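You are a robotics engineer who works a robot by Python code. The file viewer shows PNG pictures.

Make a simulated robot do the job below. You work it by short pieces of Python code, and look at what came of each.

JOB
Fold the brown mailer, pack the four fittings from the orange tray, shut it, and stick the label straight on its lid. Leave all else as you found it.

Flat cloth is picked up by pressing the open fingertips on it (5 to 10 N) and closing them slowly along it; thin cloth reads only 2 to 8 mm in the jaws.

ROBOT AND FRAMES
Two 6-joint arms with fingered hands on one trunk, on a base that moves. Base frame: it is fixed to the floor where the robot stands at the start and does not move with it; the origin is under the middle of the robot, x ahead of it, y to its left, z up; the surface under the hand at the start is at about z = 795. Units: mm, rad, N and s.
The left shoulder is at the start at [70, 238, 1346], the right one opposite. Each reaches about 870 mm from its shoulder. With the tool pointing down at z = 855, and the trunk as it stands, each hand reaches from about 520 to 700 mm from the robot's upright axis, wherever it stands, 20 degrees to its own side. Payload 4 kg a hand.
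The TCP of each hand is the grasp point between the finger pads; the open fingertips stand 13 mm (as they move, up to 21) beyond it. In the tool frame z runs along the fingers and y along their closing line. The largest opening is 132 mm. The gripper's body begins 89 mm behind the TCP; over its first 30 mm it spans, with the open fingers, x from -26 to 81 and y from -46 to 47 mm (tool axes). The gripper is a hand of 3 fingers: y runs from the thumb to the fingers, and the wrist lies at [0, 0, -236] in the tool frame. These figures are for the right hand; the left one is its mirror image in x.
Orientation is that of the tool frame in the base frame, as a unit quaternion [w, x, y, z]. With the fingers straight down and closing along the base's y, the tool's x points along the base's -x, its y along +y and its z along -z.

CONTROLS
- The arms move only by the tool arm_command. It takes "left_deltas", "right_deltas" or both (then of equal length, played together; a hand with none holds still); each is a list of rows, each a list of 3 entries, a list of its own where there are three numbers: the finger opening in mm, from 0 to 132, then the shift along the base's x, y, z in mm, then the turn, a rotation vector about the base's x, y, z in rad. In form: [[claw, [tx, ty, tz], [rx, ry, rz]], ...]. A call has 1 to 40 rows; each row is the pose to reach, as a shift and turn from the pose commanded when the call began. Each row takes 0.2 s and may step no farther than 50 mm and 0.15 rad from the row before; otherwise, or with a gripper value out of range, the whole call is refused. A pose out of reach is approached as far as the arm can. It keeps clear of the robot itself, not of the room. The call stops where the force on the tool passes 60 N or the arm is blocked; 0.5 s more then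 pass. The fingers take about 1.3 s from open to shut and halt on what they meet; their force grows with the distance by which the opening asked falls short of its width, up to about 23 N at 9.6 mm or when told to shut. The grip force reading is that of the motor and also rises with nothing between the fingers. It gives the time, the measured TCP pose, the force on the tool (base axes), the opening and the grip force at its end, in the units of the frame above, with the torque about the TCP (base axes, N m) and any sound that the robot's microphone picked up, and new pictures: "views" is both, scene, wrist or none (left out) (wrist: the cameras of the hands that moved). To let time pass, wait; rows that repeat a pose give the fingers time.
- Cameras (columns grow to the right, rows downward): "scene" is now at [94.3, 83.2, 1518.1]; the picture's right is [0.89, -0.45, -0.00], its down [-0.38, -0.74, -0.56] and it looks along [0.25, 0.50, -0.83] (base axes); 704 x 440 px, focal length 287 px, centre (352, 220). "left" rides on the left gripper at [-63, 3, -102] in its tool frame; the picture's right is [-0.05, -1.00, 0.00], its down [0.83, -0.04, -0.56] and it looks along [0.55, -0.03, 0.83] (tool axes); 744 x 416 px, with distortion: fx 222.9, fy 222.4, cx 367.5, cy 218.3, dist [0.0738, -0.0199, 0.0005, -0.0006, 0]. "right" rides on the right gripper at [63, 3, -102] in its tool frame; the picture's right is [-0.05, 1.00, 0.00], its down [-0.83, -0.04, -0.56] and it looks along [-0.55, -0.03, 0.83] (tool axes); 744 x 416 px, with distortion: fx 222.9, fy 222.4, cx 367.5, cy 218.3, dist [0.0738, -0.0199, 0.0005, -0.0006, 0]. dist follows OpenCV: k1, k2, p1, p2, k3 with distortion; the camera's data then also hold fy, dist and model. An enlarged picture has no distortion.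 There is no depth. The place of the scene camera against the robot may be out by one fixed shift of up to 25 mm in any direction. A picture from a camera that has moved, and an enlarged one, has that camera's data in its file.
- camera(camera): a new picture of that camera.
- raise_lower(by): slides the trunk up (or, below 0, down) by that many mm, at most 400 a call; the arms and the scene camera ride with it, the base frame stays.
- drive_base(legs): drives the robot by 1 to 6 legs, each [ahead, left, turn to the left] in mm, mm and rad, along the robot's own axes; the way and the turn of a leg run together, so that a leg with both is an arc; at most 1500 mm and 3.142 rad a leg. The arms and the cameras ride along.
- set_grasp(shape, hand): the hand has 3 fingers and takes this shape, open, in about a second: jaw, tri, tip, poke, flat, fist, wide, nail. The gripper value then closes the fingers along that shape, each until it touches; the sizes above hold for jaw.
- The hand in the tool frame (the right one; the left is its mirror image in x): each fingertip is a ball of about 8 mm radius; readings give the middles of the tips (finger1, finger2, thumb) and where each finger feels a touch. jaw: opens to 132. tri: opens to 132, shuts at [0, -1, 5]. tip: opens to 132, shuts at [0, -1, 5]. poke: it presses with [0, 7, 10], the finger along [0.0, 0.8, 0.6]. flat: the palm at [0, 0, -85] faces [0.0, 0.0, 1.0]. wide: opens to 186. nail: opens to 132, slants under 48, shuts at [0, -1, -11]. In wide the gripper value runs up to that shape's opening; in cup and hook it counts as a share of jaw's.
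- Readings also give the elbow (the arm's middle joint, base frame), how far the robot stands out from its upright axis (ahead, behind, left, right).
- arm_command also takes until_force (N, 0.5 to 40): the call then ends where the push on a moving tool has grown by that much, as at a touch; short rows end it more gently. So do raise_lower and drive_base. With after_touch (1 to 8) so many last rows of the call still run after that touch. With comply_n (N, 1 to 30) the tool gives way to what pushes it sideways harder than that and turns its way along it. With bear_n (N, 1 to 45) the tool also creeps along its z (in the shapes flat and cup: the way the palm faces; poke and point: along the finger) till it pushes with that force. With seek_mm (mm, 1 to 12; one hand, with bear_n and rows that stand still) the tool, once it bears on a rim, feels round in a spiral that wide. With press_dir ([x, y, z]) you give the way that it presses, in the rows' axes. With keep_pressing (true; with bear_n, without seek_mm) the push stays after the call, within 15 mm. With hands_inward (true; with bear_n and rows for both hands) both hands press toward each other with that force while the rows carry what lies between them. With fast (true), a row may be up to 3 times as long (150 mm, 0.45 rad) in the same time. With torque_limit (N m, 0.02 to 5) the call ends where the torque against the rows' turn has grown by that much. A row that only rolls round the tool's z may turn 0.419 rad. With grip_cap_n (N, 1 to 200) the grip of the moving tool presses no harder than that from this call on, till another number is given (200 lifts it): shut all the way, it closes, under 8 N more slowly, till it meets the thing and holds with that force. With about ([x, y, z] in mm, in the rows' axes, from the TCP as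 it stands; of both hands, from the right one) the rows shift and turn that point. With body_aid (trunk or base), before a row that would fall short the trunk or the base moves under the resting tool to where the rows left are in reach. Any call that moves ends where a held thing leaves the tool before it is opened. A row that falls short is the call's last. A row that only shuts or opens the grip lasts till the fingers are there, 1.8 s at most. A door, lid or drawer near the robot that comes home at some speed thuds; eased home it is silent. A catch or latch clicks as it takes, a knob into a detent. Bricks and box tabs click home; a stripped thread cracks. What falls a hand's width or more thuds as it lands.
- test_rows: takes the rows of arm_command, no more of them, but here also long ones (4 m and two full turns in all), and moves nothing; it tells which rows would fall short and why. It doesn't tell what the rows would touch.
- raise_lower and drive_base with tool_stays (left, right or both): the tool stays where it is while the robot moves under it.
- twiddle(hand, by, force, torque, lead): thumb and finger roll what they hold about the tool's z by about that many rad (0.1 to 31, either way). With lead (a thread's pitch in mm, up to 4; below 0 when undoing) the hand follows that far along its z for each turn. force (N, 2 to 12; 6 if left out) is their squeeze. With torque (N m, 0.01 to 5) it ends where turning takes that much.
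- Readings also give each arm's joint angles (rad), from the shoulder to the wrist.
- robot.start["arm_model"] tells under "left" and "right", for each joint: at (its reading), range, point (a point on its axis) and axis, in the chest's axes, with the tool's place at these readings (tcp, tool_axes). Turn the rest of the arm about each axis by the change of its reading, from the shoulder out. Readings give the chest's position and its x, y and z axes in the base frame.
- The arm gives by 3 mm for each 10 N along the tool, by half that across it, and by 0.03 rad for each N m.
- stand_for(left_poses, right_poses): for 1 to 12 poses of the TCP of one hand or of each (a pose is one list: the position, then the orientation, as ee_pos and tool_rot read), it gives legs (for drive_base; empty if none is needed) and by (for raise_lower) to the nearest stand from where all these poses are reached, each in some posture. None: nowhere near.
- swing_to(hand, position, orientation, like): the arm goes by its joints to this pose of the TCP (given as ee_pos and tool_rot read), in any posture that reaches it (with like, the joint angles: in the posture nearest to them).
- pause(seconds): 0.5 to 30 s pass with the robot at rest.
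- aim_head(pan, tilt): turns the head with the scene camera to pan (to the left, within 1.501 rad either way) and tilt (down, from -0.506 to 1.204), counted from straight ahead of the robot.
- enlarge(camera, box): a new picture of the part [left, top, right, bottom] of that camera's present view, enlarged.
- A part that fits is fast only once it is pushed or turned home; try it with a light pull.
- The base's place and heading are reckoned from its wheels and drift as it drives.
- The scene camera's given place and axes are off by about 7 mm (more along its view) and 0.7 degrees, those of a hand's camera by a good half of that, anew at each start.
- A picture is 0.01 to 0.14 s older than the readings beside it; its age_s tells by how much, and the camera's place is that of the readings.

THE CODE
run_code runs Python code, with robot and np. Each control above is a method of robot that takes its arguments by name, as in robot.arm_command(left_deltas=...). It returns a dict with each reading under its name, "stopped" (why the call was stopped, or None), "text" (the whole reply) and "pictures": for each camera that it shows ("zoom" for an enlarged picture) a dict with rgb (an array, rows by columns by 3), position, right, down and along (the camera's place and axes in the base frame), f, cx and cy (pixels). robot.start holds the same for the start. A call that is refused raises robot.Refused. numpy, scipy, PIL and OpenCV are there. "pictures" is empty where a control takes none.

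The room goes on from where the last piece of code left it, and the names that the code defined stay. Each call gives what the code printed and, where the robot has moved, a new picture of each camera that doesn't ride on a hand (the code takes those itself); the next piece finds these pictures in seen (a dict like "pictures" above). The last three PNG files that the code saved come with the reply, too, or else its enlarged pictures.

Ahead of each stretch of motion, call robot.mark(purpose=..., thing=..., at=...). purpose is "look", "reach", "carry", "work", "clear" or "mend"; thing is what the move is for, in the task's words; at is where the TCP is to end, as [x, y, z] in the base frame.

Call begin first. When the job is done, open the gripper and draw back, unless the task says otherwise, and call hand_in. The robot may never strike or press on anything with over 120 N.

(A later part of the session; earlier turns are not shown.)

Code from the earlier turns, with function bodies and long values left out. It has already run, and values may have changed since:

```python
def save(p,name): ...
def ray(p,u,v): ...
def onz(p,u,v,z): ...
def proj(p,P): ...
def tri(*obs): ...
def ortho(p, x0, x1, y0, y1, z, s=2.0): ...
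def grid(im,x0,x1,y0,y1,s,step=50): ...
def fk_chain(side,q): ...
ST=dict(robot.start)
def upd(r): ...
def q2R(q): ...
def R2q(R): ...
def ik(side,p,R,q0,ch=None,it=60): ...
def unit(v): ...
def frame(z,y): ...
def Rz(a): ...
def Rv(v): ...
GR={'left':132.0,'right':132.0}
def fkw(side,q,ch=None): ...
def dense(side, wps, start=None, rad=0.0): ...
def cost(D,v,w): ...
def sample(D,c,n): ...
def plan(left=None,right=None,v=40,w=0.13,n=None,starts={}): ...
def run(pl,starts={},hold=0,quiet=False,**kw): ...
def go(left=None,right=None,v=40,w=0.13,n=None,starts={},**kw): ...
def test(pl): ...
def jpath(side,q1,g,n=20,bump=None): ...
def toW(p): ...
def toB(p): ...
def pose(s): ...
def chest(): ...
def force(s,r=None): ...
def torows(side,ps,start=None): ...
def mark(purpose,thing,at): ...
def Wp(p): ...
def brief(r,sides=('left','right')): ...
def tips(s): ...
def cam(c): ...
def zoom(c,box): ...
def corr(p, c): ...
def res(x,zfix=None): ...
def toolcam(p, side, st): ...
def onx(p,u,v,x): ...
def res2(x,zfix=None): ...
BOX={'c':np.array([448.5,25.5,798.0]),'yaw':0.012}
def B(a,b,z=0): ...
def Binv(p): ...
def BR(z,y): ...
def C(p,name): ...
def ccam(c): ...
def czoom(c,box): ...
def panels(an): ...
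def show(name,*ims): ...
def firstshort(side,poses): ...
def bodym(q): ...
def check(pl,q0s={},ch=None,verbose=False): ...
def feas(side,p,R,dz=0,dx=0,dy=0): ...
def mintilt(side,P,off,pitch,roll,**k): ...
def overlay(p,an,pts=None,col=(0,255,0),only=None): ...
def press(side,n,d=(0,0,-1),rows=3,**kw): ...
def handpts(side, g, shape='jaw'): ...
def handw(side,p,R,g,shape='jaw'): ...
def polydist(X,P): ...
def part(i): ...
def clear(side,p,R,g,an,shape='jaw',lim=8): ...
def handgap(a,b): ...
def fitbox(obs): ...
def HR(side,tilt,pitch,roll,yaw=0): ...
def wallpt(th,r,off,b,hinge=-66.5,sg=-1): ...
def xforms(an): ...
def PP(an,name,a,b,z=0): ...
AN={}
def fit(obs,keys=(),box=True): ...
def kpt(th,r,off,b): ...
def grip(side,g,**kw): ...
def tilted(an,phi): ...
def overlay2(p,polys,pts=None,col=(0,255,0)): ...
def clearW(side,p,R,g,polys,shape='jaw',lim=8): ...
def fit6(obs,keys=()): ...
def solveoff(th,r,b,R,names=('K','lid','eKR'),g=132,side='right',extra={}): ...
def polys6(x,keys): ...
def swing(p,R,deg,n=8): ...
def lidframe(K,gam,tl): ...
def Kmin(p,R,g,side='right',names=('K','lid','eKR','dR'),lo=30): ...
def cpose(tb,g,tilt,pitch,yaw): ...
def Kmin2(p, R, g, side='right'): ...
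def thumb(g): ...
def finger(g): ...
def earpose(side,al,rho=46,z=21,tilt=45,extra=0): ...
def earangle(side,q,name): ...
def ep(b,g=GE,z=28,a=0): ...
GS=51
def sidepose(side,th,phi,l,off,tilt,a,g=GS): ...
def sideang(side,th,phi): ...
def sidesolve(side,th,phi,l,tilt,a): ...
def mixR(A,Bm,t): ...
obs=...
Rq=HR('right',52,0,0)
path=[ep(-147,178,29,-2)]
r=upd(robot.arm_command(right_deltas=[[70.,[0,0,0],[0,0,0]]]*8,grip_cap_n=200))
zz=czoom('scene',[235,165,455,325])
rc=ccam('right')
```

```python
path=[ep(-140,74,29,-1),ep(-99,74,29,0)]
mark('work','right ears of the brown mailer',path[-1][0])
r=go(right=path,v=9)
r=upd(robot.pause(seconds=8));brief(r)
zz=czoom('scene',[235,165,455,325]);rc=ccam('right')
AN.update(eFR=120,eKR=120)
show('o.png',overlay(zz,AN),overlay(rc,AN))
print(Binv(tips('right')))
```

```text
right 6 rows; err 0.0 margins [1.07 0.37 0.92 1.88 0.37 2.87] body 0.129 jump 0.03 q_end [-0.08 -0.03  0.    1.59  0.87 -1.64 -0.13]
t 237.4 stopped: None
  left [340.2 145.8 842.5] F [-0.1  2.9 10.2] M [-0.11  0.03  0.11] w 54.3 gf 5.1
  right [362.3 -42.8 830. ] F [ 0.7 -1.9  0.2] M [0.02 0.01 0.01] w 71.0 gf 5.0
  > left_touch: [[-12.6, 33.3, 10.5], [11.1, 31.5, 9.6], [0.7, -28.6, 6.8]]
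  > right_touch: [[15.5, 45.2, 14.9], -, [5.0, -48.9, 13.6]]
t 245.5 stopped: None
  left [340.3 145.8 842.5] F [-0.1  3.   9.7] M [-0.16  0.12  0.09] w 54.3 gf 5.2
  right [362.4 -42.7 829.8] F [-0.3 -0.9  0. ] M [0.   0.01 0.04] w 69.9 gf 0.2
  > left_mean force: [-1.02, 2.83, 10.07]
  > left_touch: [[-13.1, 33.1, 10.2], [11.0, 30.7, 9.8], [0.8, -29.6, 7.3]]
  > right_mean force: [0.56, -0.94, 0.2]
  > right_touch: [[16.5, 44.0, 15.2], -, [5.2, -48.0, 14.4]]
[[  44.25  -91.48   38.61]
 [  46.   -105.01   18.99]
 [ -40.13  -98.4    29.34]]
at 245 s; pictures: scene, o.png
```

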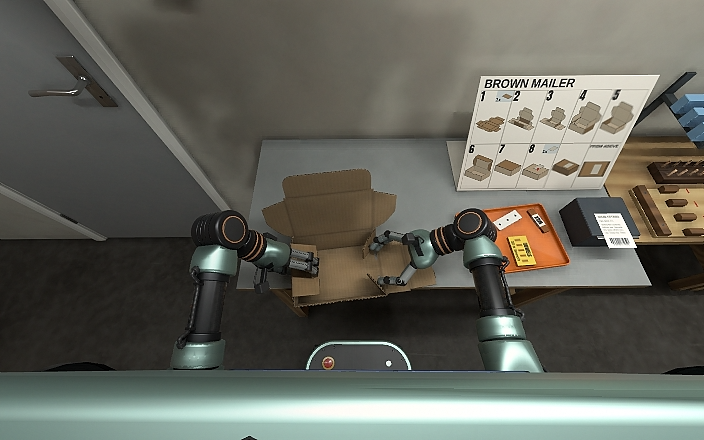

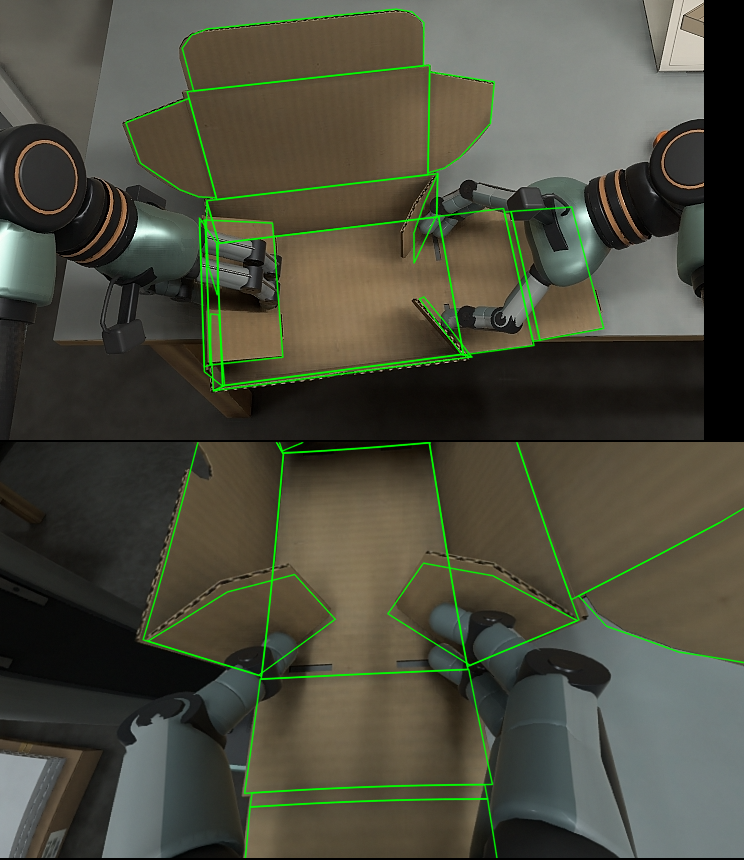

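```python
AN.update(eFR=72,eKR=72)
Rw=HR('right',72,0,0)
def wp(b,g,z=34,a=0): return (B(a,b,z)-Rw@[0,0,4.6],Rw,g)
for F_,g in ((73,180),(73,164),(88,139)):
    print(F_,g,clear('right',*wp(-88,g),dict(AN,F=F_,K=F_),shape='wide',lim=6))
Rm=mixR(Rq,Rw,.5)
path=[ep(-128,84,30,0),(B(0,-141,33)-Rm@[0,0,4.6],Rm,120),wp(-132,172),wp(-112,182),wp(-88,182)]
pl=plan(right=path,v=14);check(pl)
for q in pl['right']: print(Binv(q[0]).round(0),round(q[2]),clear('right',*q,AN,shape='wide',lim=6))
```

```text
73 180 {'F': (3.9, 'thmid'), 'K': (-0.8, 'f1mid'), 'lid': (5.5, 'f1mid'), 'eFR': (3.9, 'thmid'), 'eKR': (-0.8, 'f1mid'), 'dR': (-1.0, 'f1mid')}
73 164 {'F': (-0.6, 'thmid'), 'K': (-5.5, 'f1mid'), 'lid': (0.9, 'f1tip'), 'eFR': (-0.6, 'thmid'), 'eKR': (-5.5, 'f1mid'), 'dR': (-0.7, 'f1mid')}
88 139 {'F': (0.5, 'thmid'), 'K': (-2.1, 'f1mid'), 'lid': (4.9, 'f1tip'), 'eFR': (0.5, 'thmid'), 'eKR': (-2.1, 'f1mid'), 'dR': (2.0, 'f1mid')}
right 10 rows; err 0.0 margins [1.07 0.41 0.93 1.51 0.37 2.66] body 0.165 jump 0.14 q_end [-0.01  0.04  0.    1.29  1.27 -1.62 -0.32]
[   1. -115.   32.] 78 {'eFR': (-9.5, 'thtip'), 'eKR': (-9.3, 'f1tip')}
[   0. -128.   33.] 83 {'eFR': (1.3, 'thtip'), 'eKR': (-6.9, 'f1tip')}
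[   0. -137.   34.] 98 {'eKR': (4.4, 'f1tip')}
[   0. -144.   35.] 118 {}
[  -0. -142.   35.] 139 {}
[  -0. -138.   35.] 159 {}
[  -0. -131.   35.] 174 {}
[  -0. -118.   35.] 181 {}
[   0. -105.   35.] 182 {'dR': (5.4, 'f1mid')}
[  0. -92.  35.] 182 {'F': (5.3, 'thmid'), 'K': (-1.2, 'f1mid'), 'lid': (5.2, 'f1mid'), 'eFR': (5.3, 'thmid'), 'eKR': (-1.2, 'f1mid'), 'dR': (-1.2, 'f1mid')}
at 245 s; pictures: none, as the robot has not moved
```

```python
path=[ep(-128,84,30,0),(B(1,-141,32)-Rm@[0,0,4.6],Rm,120),wp(-132,172,32,2),wp(-112,184,31,3),wp(-89,184,31,3)]
mark('reach','front and back walls of the brown mailer',path[-1][0])
r=go(right=path,v=15)
r=grip('right',139,grip_cap_n=12)
zz=czoom('scene',[235,165,455,325]);rc=ccam('right')
show('o.png',overlay(zz,AN),overlay(rc,AN))
print(Binv(tips('right')))
```

```text
right 9 rows; err 0.0 margins [1.07 0.41 0.93 1.51 0.37 2.65] body 0.17 jump 0.15 q_end [ 0.    0.04  0.    1.26  1.27 -1.61 -0.33]
t 247.7 stopped: None
  left [340.5 145.8 842.3] F [-0.3  2.9 10.2] M [-0.12  0.11  0.18] w 54.7 gf 5.1
  right [360.4 -34.  832.1] F [-0.  -0.5 -0.9] M [ 0.    0.   -0.02] w 185.7 gf 0.1
  > left_touch: [[-13.3, 34.6, 10.6], [9.1, 30.4, 9.9], [1.3, -29.3, 7.0]]
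t 252.9 stopped: None
  right [365.4 -39.9 832.3] F [ 4.4 -6.4  1.6] M [ 0.02 -0.11 -0.66] w 157.5 gf 4.9
  > left_mean force: [-2.71, 3.65, 9.43]
  > left_touch: [[-12.6, 34.0, 9.7], [11.8, 29.7, 9.3], [2.0, -29.8, 7.5]]
  > right_mean force: [6.03, -5.14, 0.95]
  > right_touch: [[13.9, 92.3, -3.6], [-9.0, 85.2, 1.6], -]
[[ 102.07 -105.12   47.8 ]
 [  93.49 -107.14   23.68]
 [ -74.78  -97.93   33.62]]
at 253 s; pictures: scene, o.png
```

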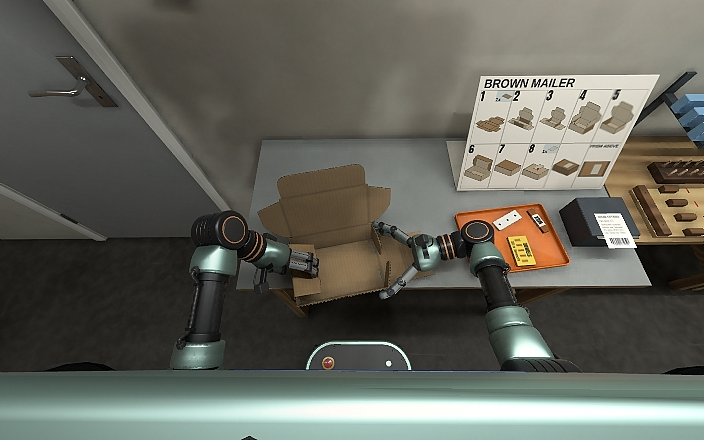

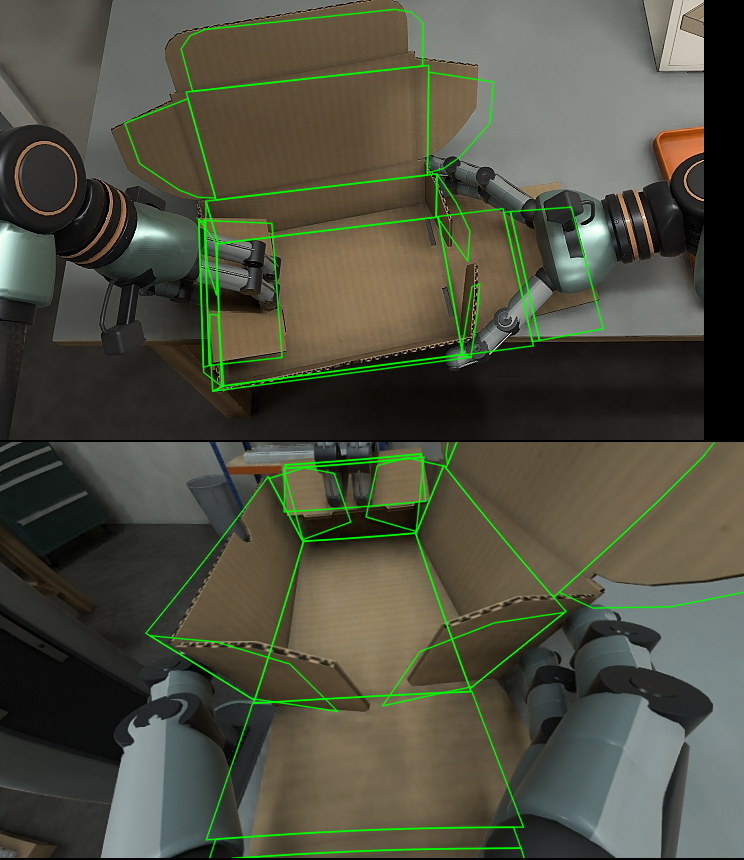

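```python
z1=czoom('scene',[280,225,380,320]); z2=czoom('scene',[350,215,450,310])
show('o.png',z1['rgb'],z2['rgb'])
print(ST['right_fingertips'],ST['right_touch'])
```

```text
[[11.6, 96.3, -8.6], [-12.0, 87.8, -3.1], [-0.7, -80.6, 0.6]] [[13.9, 92.3, -3.6], [-9.0, 85.2, 1.6], None]
at 256 s; pictures: o.png
```

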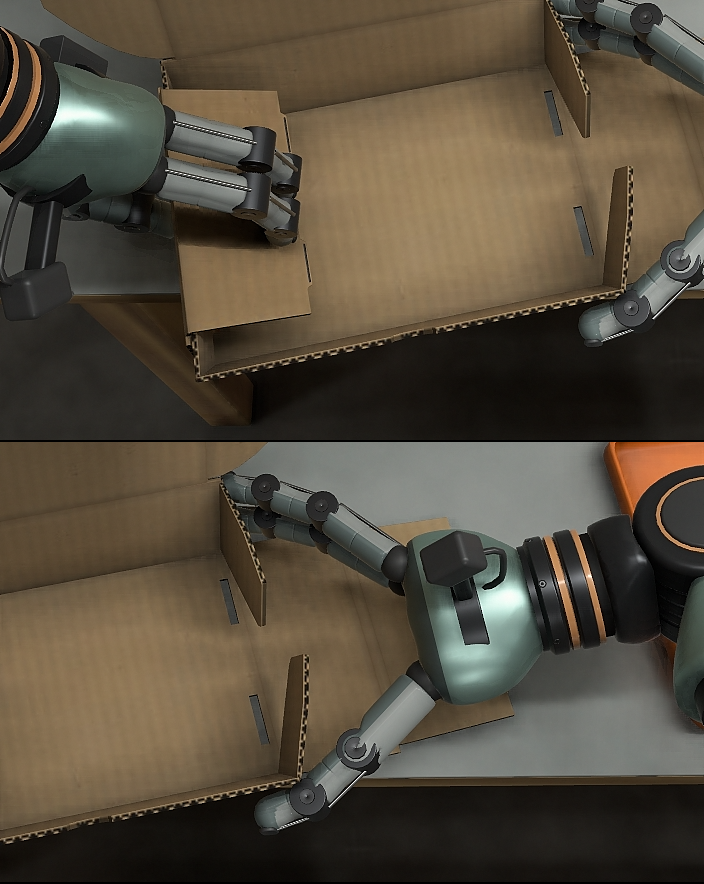

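```python
obs=[(z1,553,113,'base',35,-100.5),(z1,583,230,'base',-35,-100.5),(z1,199,380,'F',-128.5,105),(z1,162,61,'K',127.5,105),(z1,276,91,'iL',60,237),(z1,310,315,'iL',-60,237),(z1,163,89,'iL',63,177.5),(z1,189,332,'iL',-63,177.5),
(z2,513,715-442,'iR',-60,-237),(z2,445,518-442,'iR',60,-237),(z2,298,779-442,'F',-128.5,-105),(z2,221,480-442,'K',127.5,-105),(z2,306,656-442,'eFR',-112,-166),(z2,264,581-442,'eKR',112,-166)]
fit(obs,['F','K','oL','sL','iL','eFR','eKR'])
print(Binv(tips('right')),Binv(tips('left')),Binv(pose('right')[0]))
print(clear('right',*pose('right'),160,AN,shape='wide'))
for tilt in (62,72,80):
  Rw=HR('right',tilt,0,0)
  for zq in (22,28):
    for b in (-84,-76):
        print(tilt,zq,b,[clear('right',*wp(b,g,zq,1),dict(AN,F=F_,K=F_),shape='wide',lim=2) for F_,g in ((74,184),(88,142))])
```

```text
box [355.45  59.87 798.  ] 0.207 {'F': 74, 'K': 74, 'lid': 1, 'dR': 0, 'oL': 88, 'eFL': 90, 'eKL': 90, 'sL': 47, 'iL': 66, 'eKR': 83, 'eFR': 72} res [0.4 0.8 0.8 0.7 0.5 1.4 0.6 0.7 0.5 0.4 1.6 0.7 0.  0.5]
[[  84.77 -112.54   47.8 ]
 [  76.07 -113.93   23.68]
 [ -91.08  -92.45   33.62]] [[-19.03  56.29  55.55]
 [  4.19  51.44  54.12]
 [  8.91 115.78  24.09]] [-10.81 -99.73  34.3 ]
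{'K': (-7.6, 'f1tip'), 'lid': (6.6, 'f1tip'), 'eKR': (-8.3, 'f1tip'), 'dR': (7.0, 'f1mid')}
62 22 -84 [{'F': (0.1, 'thmid'), 'K': (-4.2, 'f1mid'), 'eFR': (0.1, 'thmid'), 'eKR': (-4.2, 'f1mid')}, {'F': (-2.2, 'thmid'), 'K': (-4.4, 'f1mid'), 'eFR': (-2.2, 'thmid'), 'eKR': (-4.4, 'f1mid')}]
62 22 -76 [{'F': (-4.6, 'thmid'), 'K': (-9.1, 'f1mid'), 'lid': (0.3, 'f1mid'), 'eFR': (-5.4, 'thmid'), 'eKR': (-10.7, 'f1mid'), 'dR': (1.3, 'f1mid')}, {'F': (-6.7, 'thmid'), 'K': (-9.0, 'f1mid'), 'eFR': (-6.7, 'thmid'), 'eKR': (-9.0, 'f1mid'), 'dR': (0.7, 'f1mid')}]
62 28 -84 [{'F': (-0.9, 'thmid'), 'K': (-5.7, 'f1mid'), 'lid': (2.0, 'f1mid'), 'eFR': (-0.9, 'thmid'), 'eKR': (-5.7, 'f1mid'), 'dR': (-1.7, 'f1mid')}, {'F': (-2.4, 'thmid'), 'K': (-4.6, 'f1mid'), 'eFR': (-2.4, 'thmid'), 'eKR': (-4.6, 'f1mid'), 'dR': (-1.1, 'f1mid')}]
62 28 -76 [{'F': (-5.5, 'thmid'), 'K': (-7.5, 'f1mid'), 'lid': (-4.4, 'f1mid'), 'eFR': (-5.9, 'thmid'), 'eKR': (-10.9, 'f1mid'), 'dR': (-3.5, 'f1mid')}, {'F': (-6.9, 'thmid'), 'K': (-9.2, 'f1mid'), 'lid': (-1.7, 'f1mid'), 'eFR': (-6.9, 'thmid'), 'eKR': (-9.2, 'f1mid'), 'dR': (-5.0, 'f1mid')}]
72 22 -84 [{'K': (-0.8, 'f1mid'), 'eKR': (-0.8, 'f1mid')}, {'F': (-1.4, 'thmid'), 'K': (-1.7, 'f1mid'), 'eFR': (-1.4, 'thmid'), 'eKR': (-1.7, 'f1mid')}]
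72 22 -76 [{'F': (-2.0, 'thmid'), 'K': (-5.7, 'f1mid'), 'eFR': (-2.3, 'thmid'), 'eKR': (-5.8, 'f1mid')}, {'F': (-5.7, 'thmid'), 'K': (-5.2, 'f1mid'), 'eFR': (-5.7, 'thmid'), 'eKR': (-5.2, 'f1mid')}]
72 28 -84 [{'F': (1.8, 'thmid'), 'K': (-1.9, 'f1mid'), 'eFR': (1.8, 'thmid'), 'eKR': (-1.9, 'f1mid')}, {'F': (-1.5, 'thmid'), 'K': (-1.8, 'f1mid'), 'eFR': (-1.5, 'thmid'), 'eKR': (-1.8, 'f1mid')}]
72 28 -76 [{'F': (-3.5, 'thmid'), 'K': (-5.3, 'f1mid'), 'lid': (1.3, 'f1mid'), 'eFR': (-3.5, 'thmid'), 'eKR': (-6.0, 'f1mid'), 'dR': (1.9, 'f1mid')}, {'F': (-5.9, 'thmid'), 'K': (-5.3, 'f1mid'), 'eFR': (-5.9, 'thmid'), 'eKR': (-5.3, 'f1mid')}]
80 22 -84 [{}, {'F': (-0.8, 'thmid'), 'K': (-0.2, 'f1mid'), 'eFR': (-0.8, 'thmid'), 'eKR': (-0.2, 'f1mid')}]
80 22 -76 [{'F': (-0.4, 'thmid'), 'K': (-2.7, 'f1mid'), 'eFR': (-0.5, 'thmid'), 'eKR': (-2.7, 'f1mid')}, {'F': (-4.9, 'thmid'), 'K': (-4.5, 'f1mid'), 'eFR': (-4.9, 'thmid'), 'eKR': (-4.5, 'f1mid')}]
80 28 -84 [{'K': (1.0, 'f1mid'), 'eKR': (1.0, 'f1mid')}, {'F': (-1.0, 'thmid'), 'K': (-0.4, 'f1mid'), 'eFR': (-1.0, 'thmid'), 'eKR': (-0.4, 'f1mid')}]
80 28 -76 [{'F': (-1.9, 'thmid'), 'K': (-3.9, 'f1mid'), 'eFR': (-1.9, 'thmid'), 'eKR': (-3.9, 'f1mid')}, {'F': (-5.1, 'thmid'), 'K': (-4.7, 'f1mid'), 'eFR': (-5.1, 'thmid'), 'eKR': (-4.7, 'f1mid')}]
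at 256 s; pictures: none, as the robot has not moved
```

```python
Rw=HR('right',75,0,0)
p,R=pose('right')
# the commanded pose is the one of the last move: plan from it
BOXs=dict(c=BOX['c'].copy(),yaw=BOX['yaw'])
cmd=path[-1]
path=[wp(-104,185,28,-3),wp(-82,185,26,-2)]
pl=plan(right=path,v=10,starts={'right':(cmd[0],cmd[1],160.)});check(pl)
for q in pl['right']: print(Binv(q[0]).round(0),round(q[2]),clear('right',*q,AN,shape='wide',lim=6))
print(Binv(cmd[0]),Binv(p))
```

```text
right 5 rows; err 0.0 margins [1.21 0.42 1.03 1.57 0.32 2.57] body 0.178 jump 0.11 q_end [ 0.12  0.02  0.    1.07  1.26 -1.67 -0.43]
[  -9. -100.   31.] 171 {'K': (-3.5, 'f1tip'), 'eKR': (-3.4, 'f1tip')}
[  -4. -107.   30.] 182 {}
[  -3. -103.   29.] 185 {}
[ -2. -94.  28.] 185 {'K': (3.2, 'f1mid'), 'eKR': (3.2, 'f1mid')}
[ -2. -86.  27.] 185 {'F': (3.3, 'thmid'), 'K': (-3.7, 'f1mid'), 'eFR': (3.3, 'thmid'), 'eKR': (-3.7, 'f1mid')}
[-13.18 -93.59  32.42] [-10.81 -99.73  34.3 ]
at 256 s; pictures: none, as the robot has not moved
```

```python
path=[wp(-106,185,28,-2),wp(-84,185,26,0)]
mark('mend','front and back walls of the brown mailer',path[-1][0])
r=go(right=path,v=10,starts={'right':(cmd[0],cmd[1],160.)},grip_cap_n=200)
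zz=czoom('scene',[235,165,455,325]);rc=ccam('right')
show('o.png',overlay(zz,AN),overlay(rc,AN))
print(Binv(tips('right')))
```

```text
right 5 rows; err 0.0 margins [1.2  0.42 1.02 1.56 0.32 2.57] body 0.181 jump 0.1 q_end [ 0.12  0.02  0.    1.06  1.26 -1.67 -0.43]
t 257.3 stopped: None
  left [338.7 145.8 840.9] F [-1.8  2.5  9.2] M [-0.07  0.07  0.03] w 54.4 gf 4.5
  right [372.8 -28.6 825.6] F [ 0.1 -0.  -0.3] M [-0.01  0.   -0.01] w 184.4 gf 0.0
  > left_touch: [[-12.7, 34.2, 10.2], [11.5, 30.0, 9.0], [1.8, -29.0, 6.3]]
[[  99.24  -96.54   42.33]
 [ 101.12 -104.52   19.32]
 [-101.77 -106.52   32.07]]
at 257 s; pictures: scene, o.png
```

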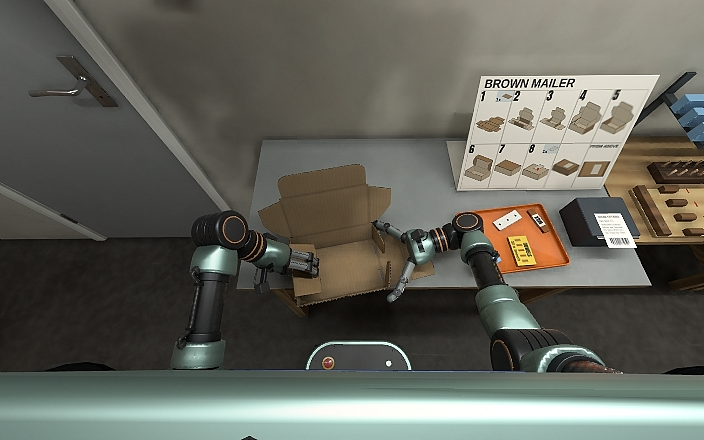

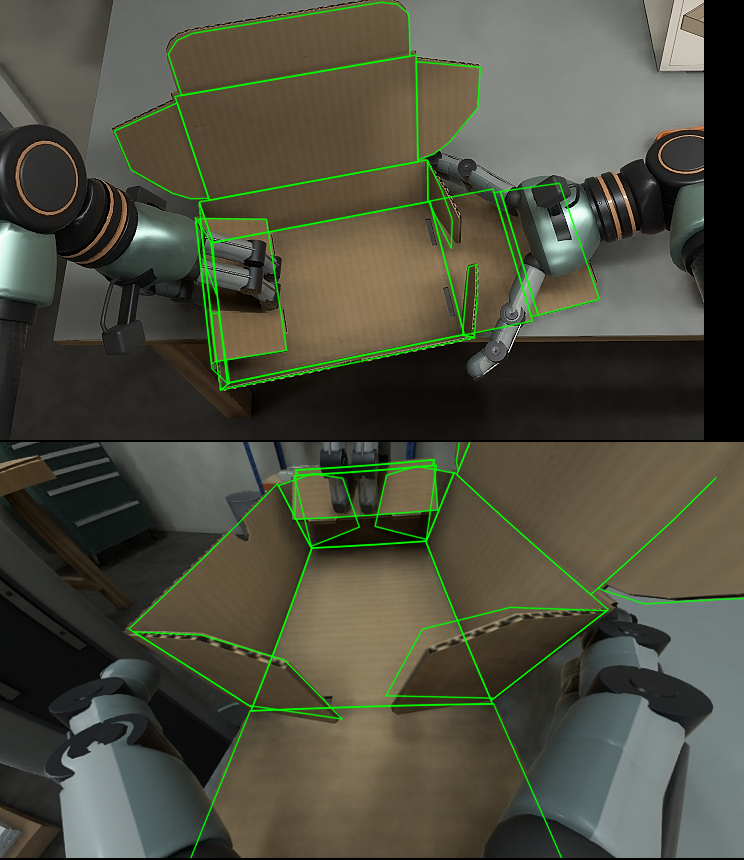

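```python
mark('work','front and back walls of the brown mailer',wp(-80,170,26,0)[0])
r=go(right=[wp(-80,172,26,0)],n=1,quiet=True)
r=grip('right',139)
zz=czoom('scene',[235,165,455,325]);rc=ccam('right')
show('o.png',overlay(zz,AN),overlay(rc,AN))
print(Binv(tips('right')))
```

```text
right 1 rows; err 0.0 margins [1.28 0.42 1.02 1.6  0.34 2.57] body 0.175 jump 0.02 q_end [ 0.13  0.02  0.    1.06  1.26 -1.67 -0.43]
t 259.7 stopped: None
  right [373.8 -23.2 825. ] F [ 3.7 -2.7 -0.8] M [ 0.05  0.1  -0.23] w 169.0 gf 5.4
  > left_mean force: [-2.87, 2.91, 9.37]
  > left_touch: [[-12.4, 33.3, 9.7], [11.2, 30.5, 8.9], [2.4, -29.2, 7.5]]
  > right_mean force: [2.49, -2.01, -0.58]
  > right_touch: [[13.5, 81.6, -23.8], -, [3.2, -80.2, -19.9]]
[[ 91.53 -90.    39.75]
 [ 90.48 -94.18  16.55]
 [-89.45 -91.36  29.01]]
at 260 s; pictures: scene, o.png
```

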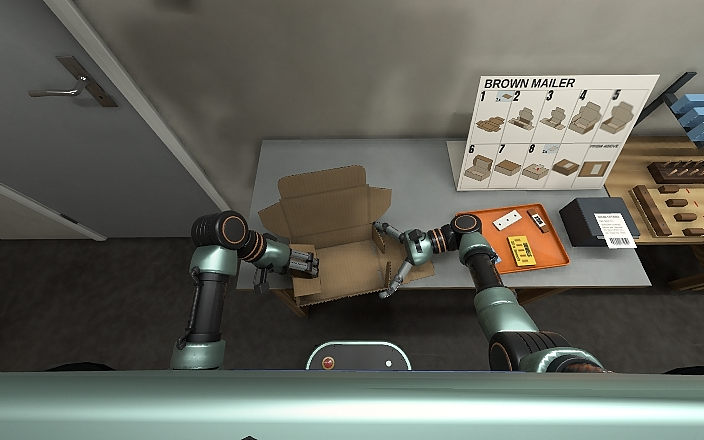

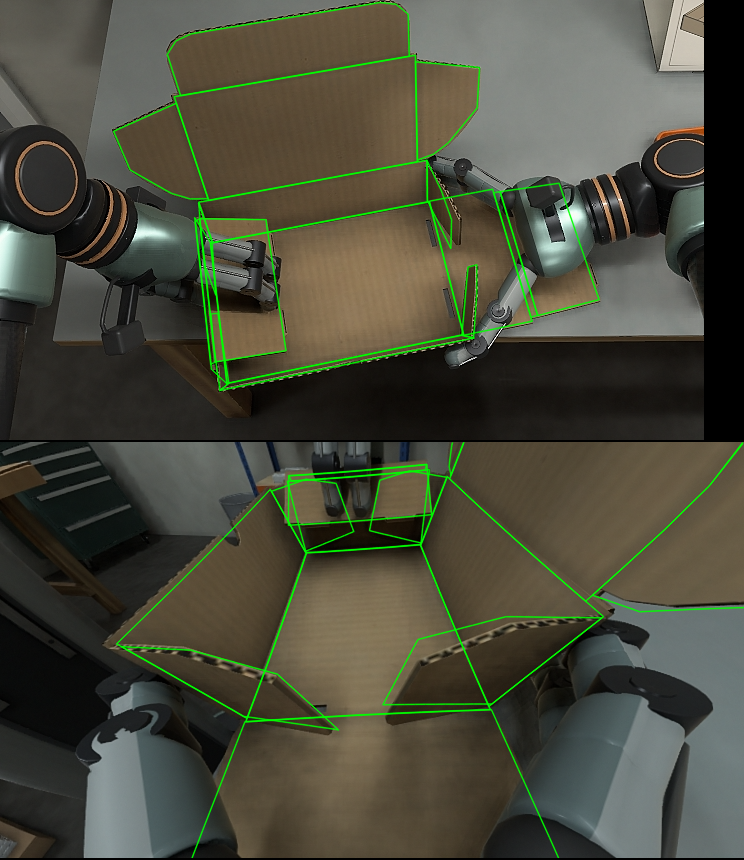

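```python
p,R=pose('left')
tq=sidesolve('left',90,102,46,26,0)[0]
print(Binv(p),Binv(tq[0]))
path=[(p+[0,0,6],R,GS),tq]
mark('work','left side wall of the brown mailer',tq[0])
r=go(left=path,v=8,w=0.08)
mark('work','front and back walls of the brown mailer',pose('right')[0])
r=upd(robot.arm_command(right_deltas=[[139.,[0,0,0],[0,0,0]]]*5));brief(r)
zz=czoom('scene',[235,165,455,325]);rc=ccam('right')
AN.update(sideang('left',90,102))
show('o.png',overlay(zz,AN),overlay(rc,AN))
print(Binv(tips('right')),Binv(tips('left')))
```

```text
[ 1.25 87.34 42.9 ] [-0.   87.28 57.63]
left 4 rows; err 0.0 margins [0.84 0.46 0.43 2.3  0.27 1.52] body 0.219 jump 0.07 q_end [-0.31  0.06  0.    2.08  0.5  -1.65 -1.27]
t 261.0 stopped: None
  left [337.2 146.4 852. ] F [-1.1  2.7 -0.2] M [-0.03 -0.03 -0.07] w 52.1 gf 2.1
  right [372.1 -23.4 825.9] F [-0.2 -4.   1.2] M [0.05 0.04 0.06] w 164.9 gf 4.9
  > left_touch: [[-12.2, 28.1, 8.9], [11.1, 27.7, 10.2], [0.8, -29.6, 6.6]]
  > right_touch: [[13.9, 78.8, -22.0], -, [3.2, -78.8, -22.0]]
t 262.6 stopped: None
  left [336.9 146.7 851.5] F [-0.1  2.8 -0.6] M [ 0.05 -0.    0.  ] w 51.4 gf 2.7
  right [372.6 -23.3 825.7] F [ 0.1 -3.6  1.1] M [0.02 0.06 0.04] w 163.9 gf 5.2
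  > left_mean force: [-1.56, 3.1, -0.52]
  > left_touch: [[-12.2, 26.8, 9.8], [10.9, 26.8, 10.9], [-0.3, -28.9, 8.5]]
  > right_mean force: [1.79, -2.83, 0.89]
  > right_touch: [[14.0, 77.9, -22.3], -, [3.1, -77.1, -20.5]]
[[ 88.53 -86.15  41.26]
 [ 86.66 -91.79  16.58]
 [-88.21 -89.28  29.02]] [[-12.83  56.85  63.27]
 [ 12.07  57.61  63.58]
 [  0.13 119.98  33.88]]
at 263 s; pictures: scene, o.png
```

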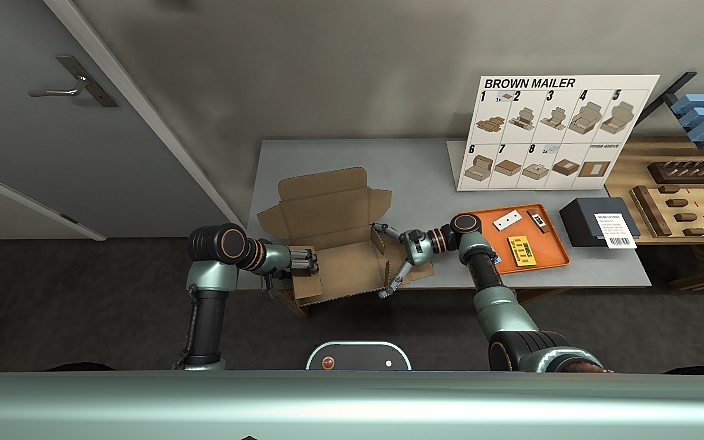

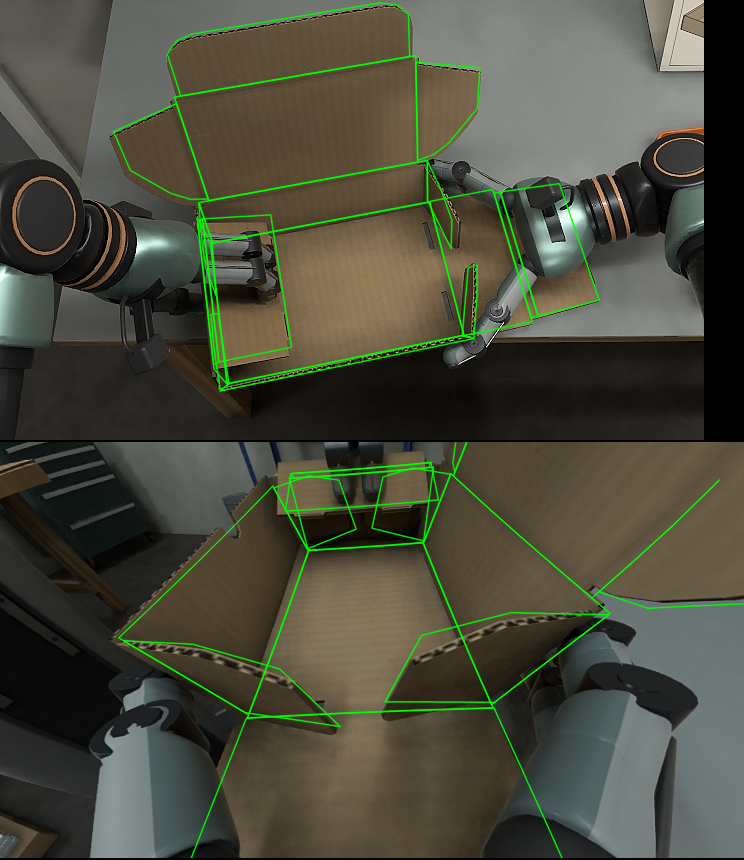

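```python
rz=czoom('right',[250,0,490,135]);l=ccam('left')
show('o.png',overlay(rz,AN,only=['base']),rz['rgb'],overlay(l,AN,only=['base','F','K']))
print(ST['right_fingertips'],ST['left_fingertips'])
```

```text
[[13.0, 88.8, -4.7], [-12.3, 87.0, -3.7], [-0.1, -87.9, -4.6]] [[-12.6, 33.0, 5.0], [12.3, 32.5, 4.4], [0.5, -36.6, 4.2]]
at 263 s; pictures: o.png
```

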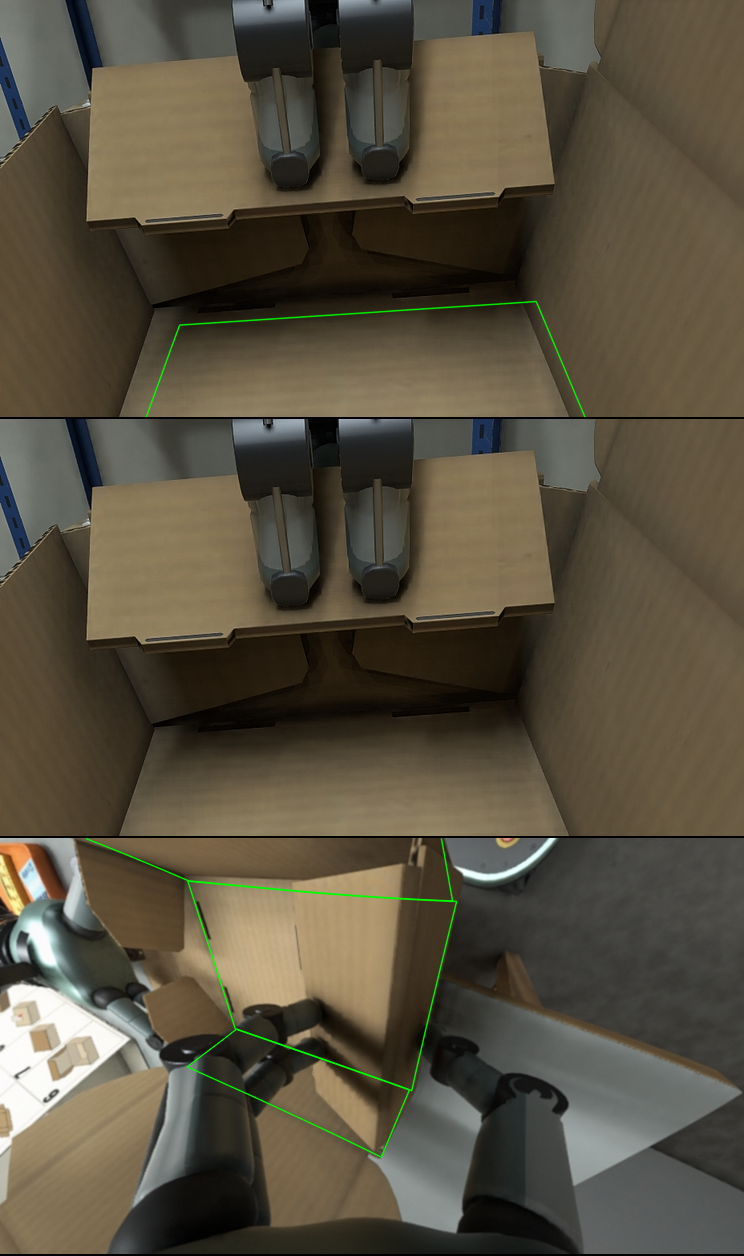

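```python
p,R=pose('left')
th_=tips('left')[2]
Rn=HR('left',39,0,90)
pn=th_+[0,0,-5]-Rn@thumb(GS)
print(Binv(pn),Binv(pn+Rn@finger(GS)))
mark('mend','left side wall of the brown mailer',pn)
r=go(left=[(pn,Rn,GS)],v=8,w=0.08)
mark('work','front and back walls of the brown mailer',pose('right')[0])
r=upd(robot.arm_command(right_deltas=[[139.,[0,0,0],[0,0,0]]]*4,grip_cap_n=200));brief(r)
zz=czoom('scene',[235,165,455,325]);rz=czoom('right',[250,0,490,135])
show('o.png',overlay(zz,AN),overlay(rz,AN,only=['base']))
print(Binv(tips('right')),Binv(tips('left')))
```

```text
[ 0.13 95.87 53.94] [ 0.13 66.69 71.13]
left 3 rows; err 0.0 margins [0.79 0.54 0.46 1.94 0.44 1.72] body 0.303 jump 0.17 q_end [-0.36  0.29  0.    1.99  0.92 -1.4  -1.29]
t 263.7 stopped: None
  left [336.3 154.  853. ] F [-1.   2.6 -0.2] M [0.06 0.02 0.01] w 48.9 gf 2.0
  right [372.3 -23.5 826.7] F [ 1.  -2.8  0.7] M [-0.    0.07 -0.03] w 163.3 gf 5.0
  > left_touch: [[-12.4, 26.0, 9.8], [11.6, 26.2, 10.1], [-0.4, -27.3, 8.0]]
  > right_touch: [[14.1, 77.9, -21.5], -, [3.3, -76.2, -20.9]]
t 265.1 stopped: None
  left [336.  153.6 852.9] F [-1.2  2.8  0.3] M [0.05 0.02 0.01] w 51.7 gf 2.0
  right [372.6 -23.9 827. ] F [ 1.7 -2.8  2. ] M [ 0.02  0.06 -0.02] w 156.4 gf 5.0
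  > left_mean force: [-1.43, 2.32, -0.4]
  > left_touch: [[-12.3, 28.6, 9.4], [11.4, 28.8, 10.1], [0.6, -30.2, 9.1]]
  > right_mean force: [2.04, -2.66, 1.03]
  > right_touch: [[14.1, 75.5, -19.9], -, [2.7, -74.0, -19.2]]
[[ 86.91 -84.48  40.89]
 [ 82.28 -89.87  16.99]
 [-86.85 -88.81  30.56]] [[-10.58  66.94  71.8 ]
 [ 13.22  67.46  71.61]
 [ -0.44 121.18  29.75]]
at 265 s; pictures: scene, o.png
```

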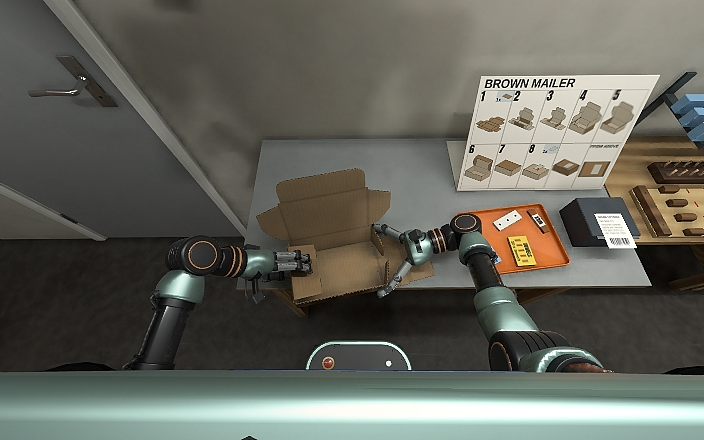

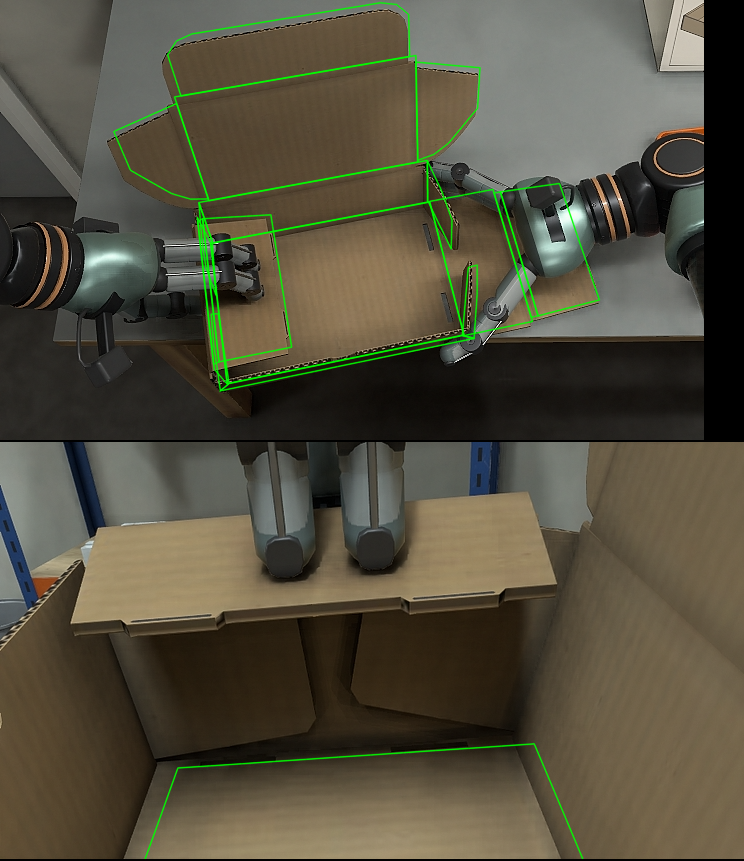

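```python
r=upd(robot.arm_command(right_deltas=[[136.,[0,0,0],[0,0,0]]]*8));brief(r)
zz=czoom('scene',[235,165,455,325]);rz=czoom('right',[250,0,490,135])
show('o.png',overlay(zz,AN),overlay(rz,AN,only=['base']))
print(Binv(tips('right')),Binv(tips('left')))
```

```text
t 266.9 stopped: None
  left [336.  153.6 852.9] F [-1.4  2.7 -0.7] M [0.02 0.03 0.01] w 51.9 gf 2.3
  right [372.7 -23.9 827. ] F [ 1.8 -3.6  2.7] M [ 0.02  0.07 -0.09] w 156.6 gf 4.8
  > left_mean force: [-1.62, 2.36, -0.39]
  > left_touch: [[-11.8, 27.6, 9.8], [10.8, 27.9, 10.6], [0.5, -30.1, 8.1]]
  > right_mean force: [2.19, -2.92, 1.7]
  > right_touch: [[13.7, 75.8, -19.6], -, [1.9, -73.8, -19.1]]
[[ 87.   -84.73  40.92]
 [ 82.37 -90.11  17.02]
 [-86.77 -88.64  30.53]] [[-10.58  66.94  71.8 ]
 [ 13.22  67.46  71.61]
 [ -0.44 121.18  29.75]]
at 267 s; pictures: scene, o.png
```

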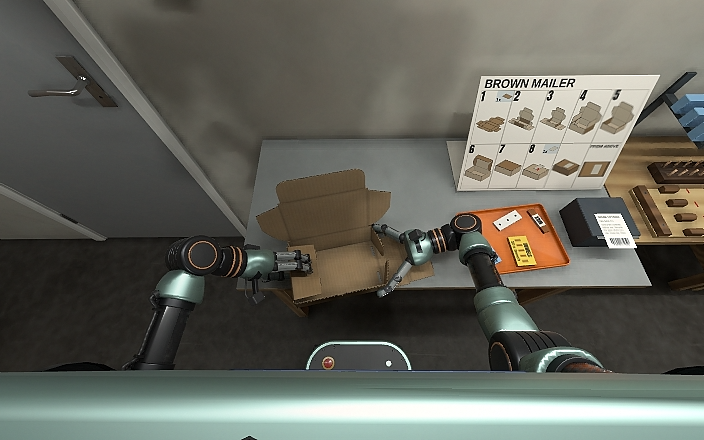

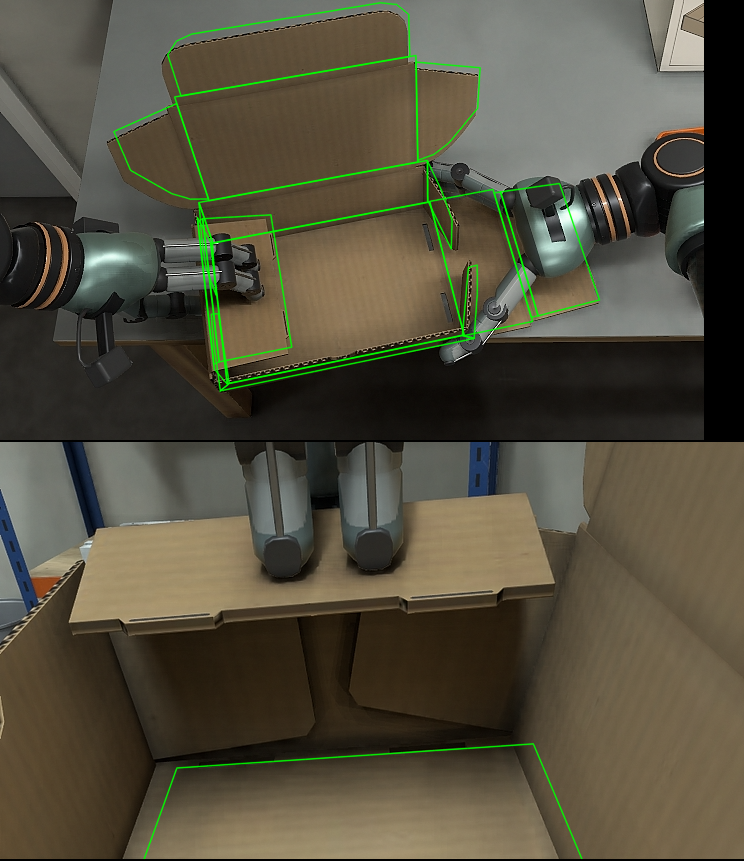

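```python
r=upd(robot.arm_command(right_deltas=[[0.,[0,0,0],[0,0,0]]]*2,grip_cap_n=12));brief(r);GR['right']=0.
zz=czoom('scene',[235,165,455,325]);rz=czoom('right',[250,0,490,135])
show('o.png',overlay(zz,AN),overlay(rz,AN,only=['base']))
print(Binv(tips('right')),Binv(tips('left')))
```

```text
t 267.6 stopped: None
  left [336.  153.6 852.9] F [-0.2  3.5 -1.9] M [ 0.04  0.03 -0.03] w 51.9 gf 2.4
  right [372.7 -23.8 827.1] F [ 1.9 -3.5  1.3] M [ 0.02  0.06 -0.05] w 156.6 gf 5.1
  > left_mean force: [-1.83, 2.6, -0.44]
  > left_touch: [[-12.1, 27.8, 10.0], [10.4, 28.0, 9.8], [0.1, -29.9, 9.2]]
  > right_mean force: [2.23, -2.95, 1.91]
  > right_touch: [[14.7, 75.7, -19.7], -, [2.5, -74.6, -18.4]]
[[ 87.04 -84.64  41.02]
 [ 82.41 -90.01  17.12]
 [-86.73 -88.55  30.63]] [[-10.58  66.94  71.8 ]
 [ 13.22  67.46  71.61]
 [ -0.44 121.18  29.75]]
at 268 s; pictures: scene, o.png
```

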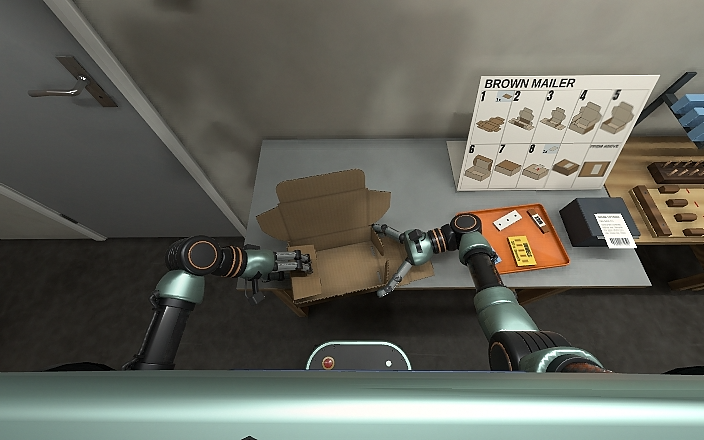

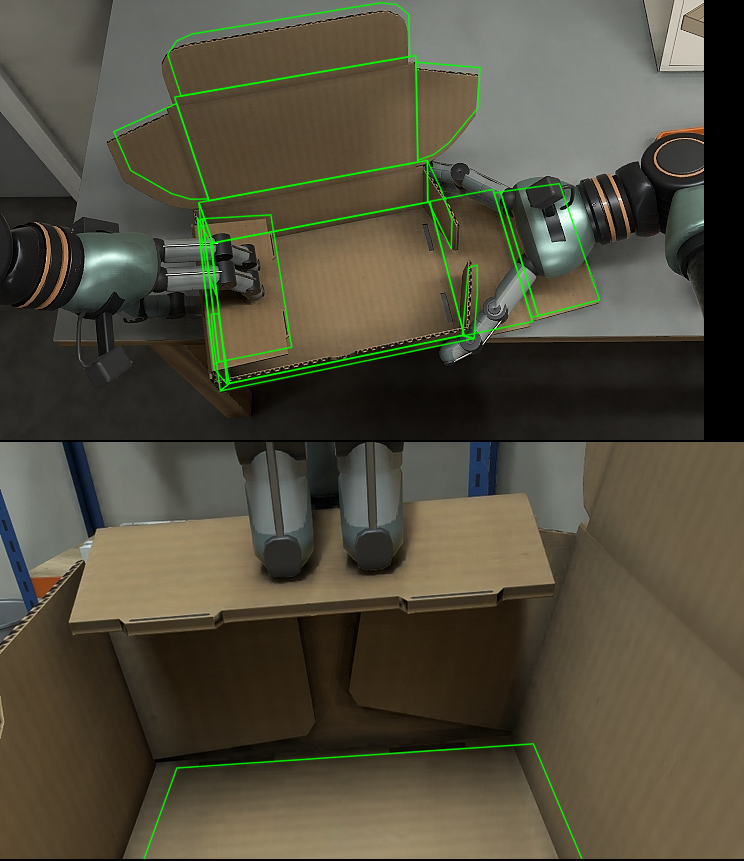

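```python
p,R=pose('right')
d=Rz(BOX['yaw'])@np.array([-1.5,-9,0.5])
mark('work','front and back walls of the brown mailer',p+d)
r=go(right=[(p+d,R,0.)],n=8,hold=2)
zz=czoom('scene',[235,165,455,325]);rz=czoom('right',[250,0,490,135])
show('o.png',overlay(zz,AN),overlay(rz,AN,only=['base']))
print(Binv(tips('right')),Binv(tips('left')))
```

```text
right 8 rows; err 0.0 margins [1.26 0.42 1.05 1.58 0.33 2.59] body 0.178 jump 0.01 q_end [ 0.11  0.03  0.    1.09  1.28 -1.68 -0.41]
t 270.0 stopped: None
  left [336.6 152.2 852.8] F [-0.2  2.1 -0.1] M [-0.01  0.02  0.01] w 51.3 gf 1.1
  right [372.7 -32.4 826. ] F [-0.5 -3.3  2.4] M [ 0.03 -0.04  0.03] w 140.5 gf 12.1
  > left_mean force: [-0.94, 0.79, 0.72]
  > left_touch: [[-11.7, 29.0, 10.0], -, [0.6, -28.2, 9.0]]
  > right_mean force: [0.29, -1.14, 0.96]
  > right_touch: [[12.1, 69.1, -14.8], [-11.0, 66.9, -9.0], [-0.7, -70.3, -11.7]]
[[ 77.16 -90.2   39.41]
 [ 72.79 -94.71  15.27]
 [-80.08 -91.7   27.26]] [[-11.39  65.25  72.32]
 [ 12.22  63.88  72.51]
 [  0.66 117.73  30.17]]
at 270 s; pictures: scene, o.png
```

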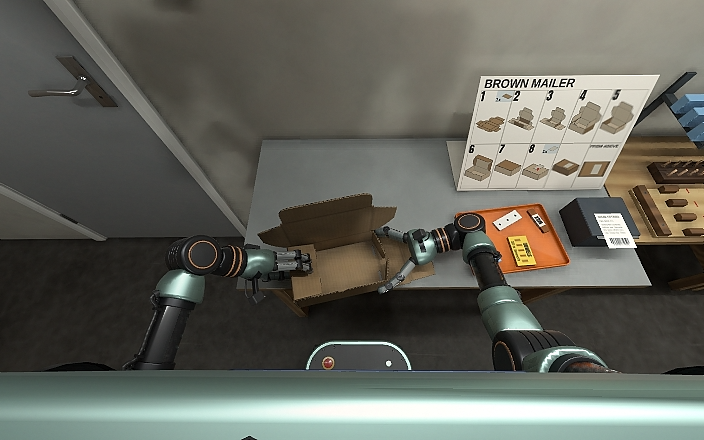

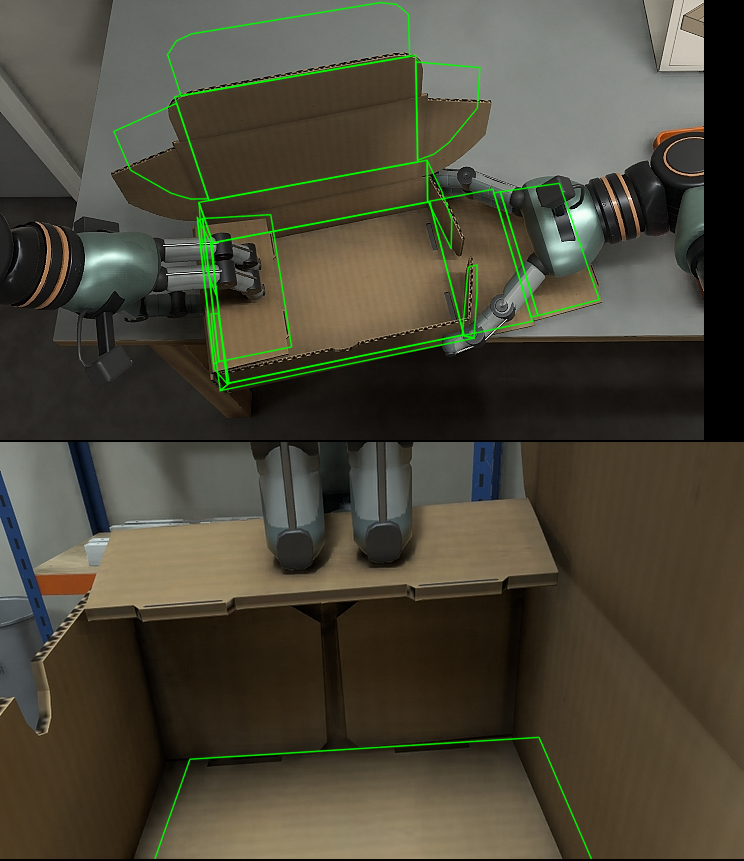

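```python
z1=czoom('scene',[280,225,380,320]); z2=czoom('scene',[350,215,450,310]); l=ccam('left')
show('o.png',z1['rgb'],z2['rgb'],l['rgb'])
```

```text
at 270 s; pictures: o.png
```

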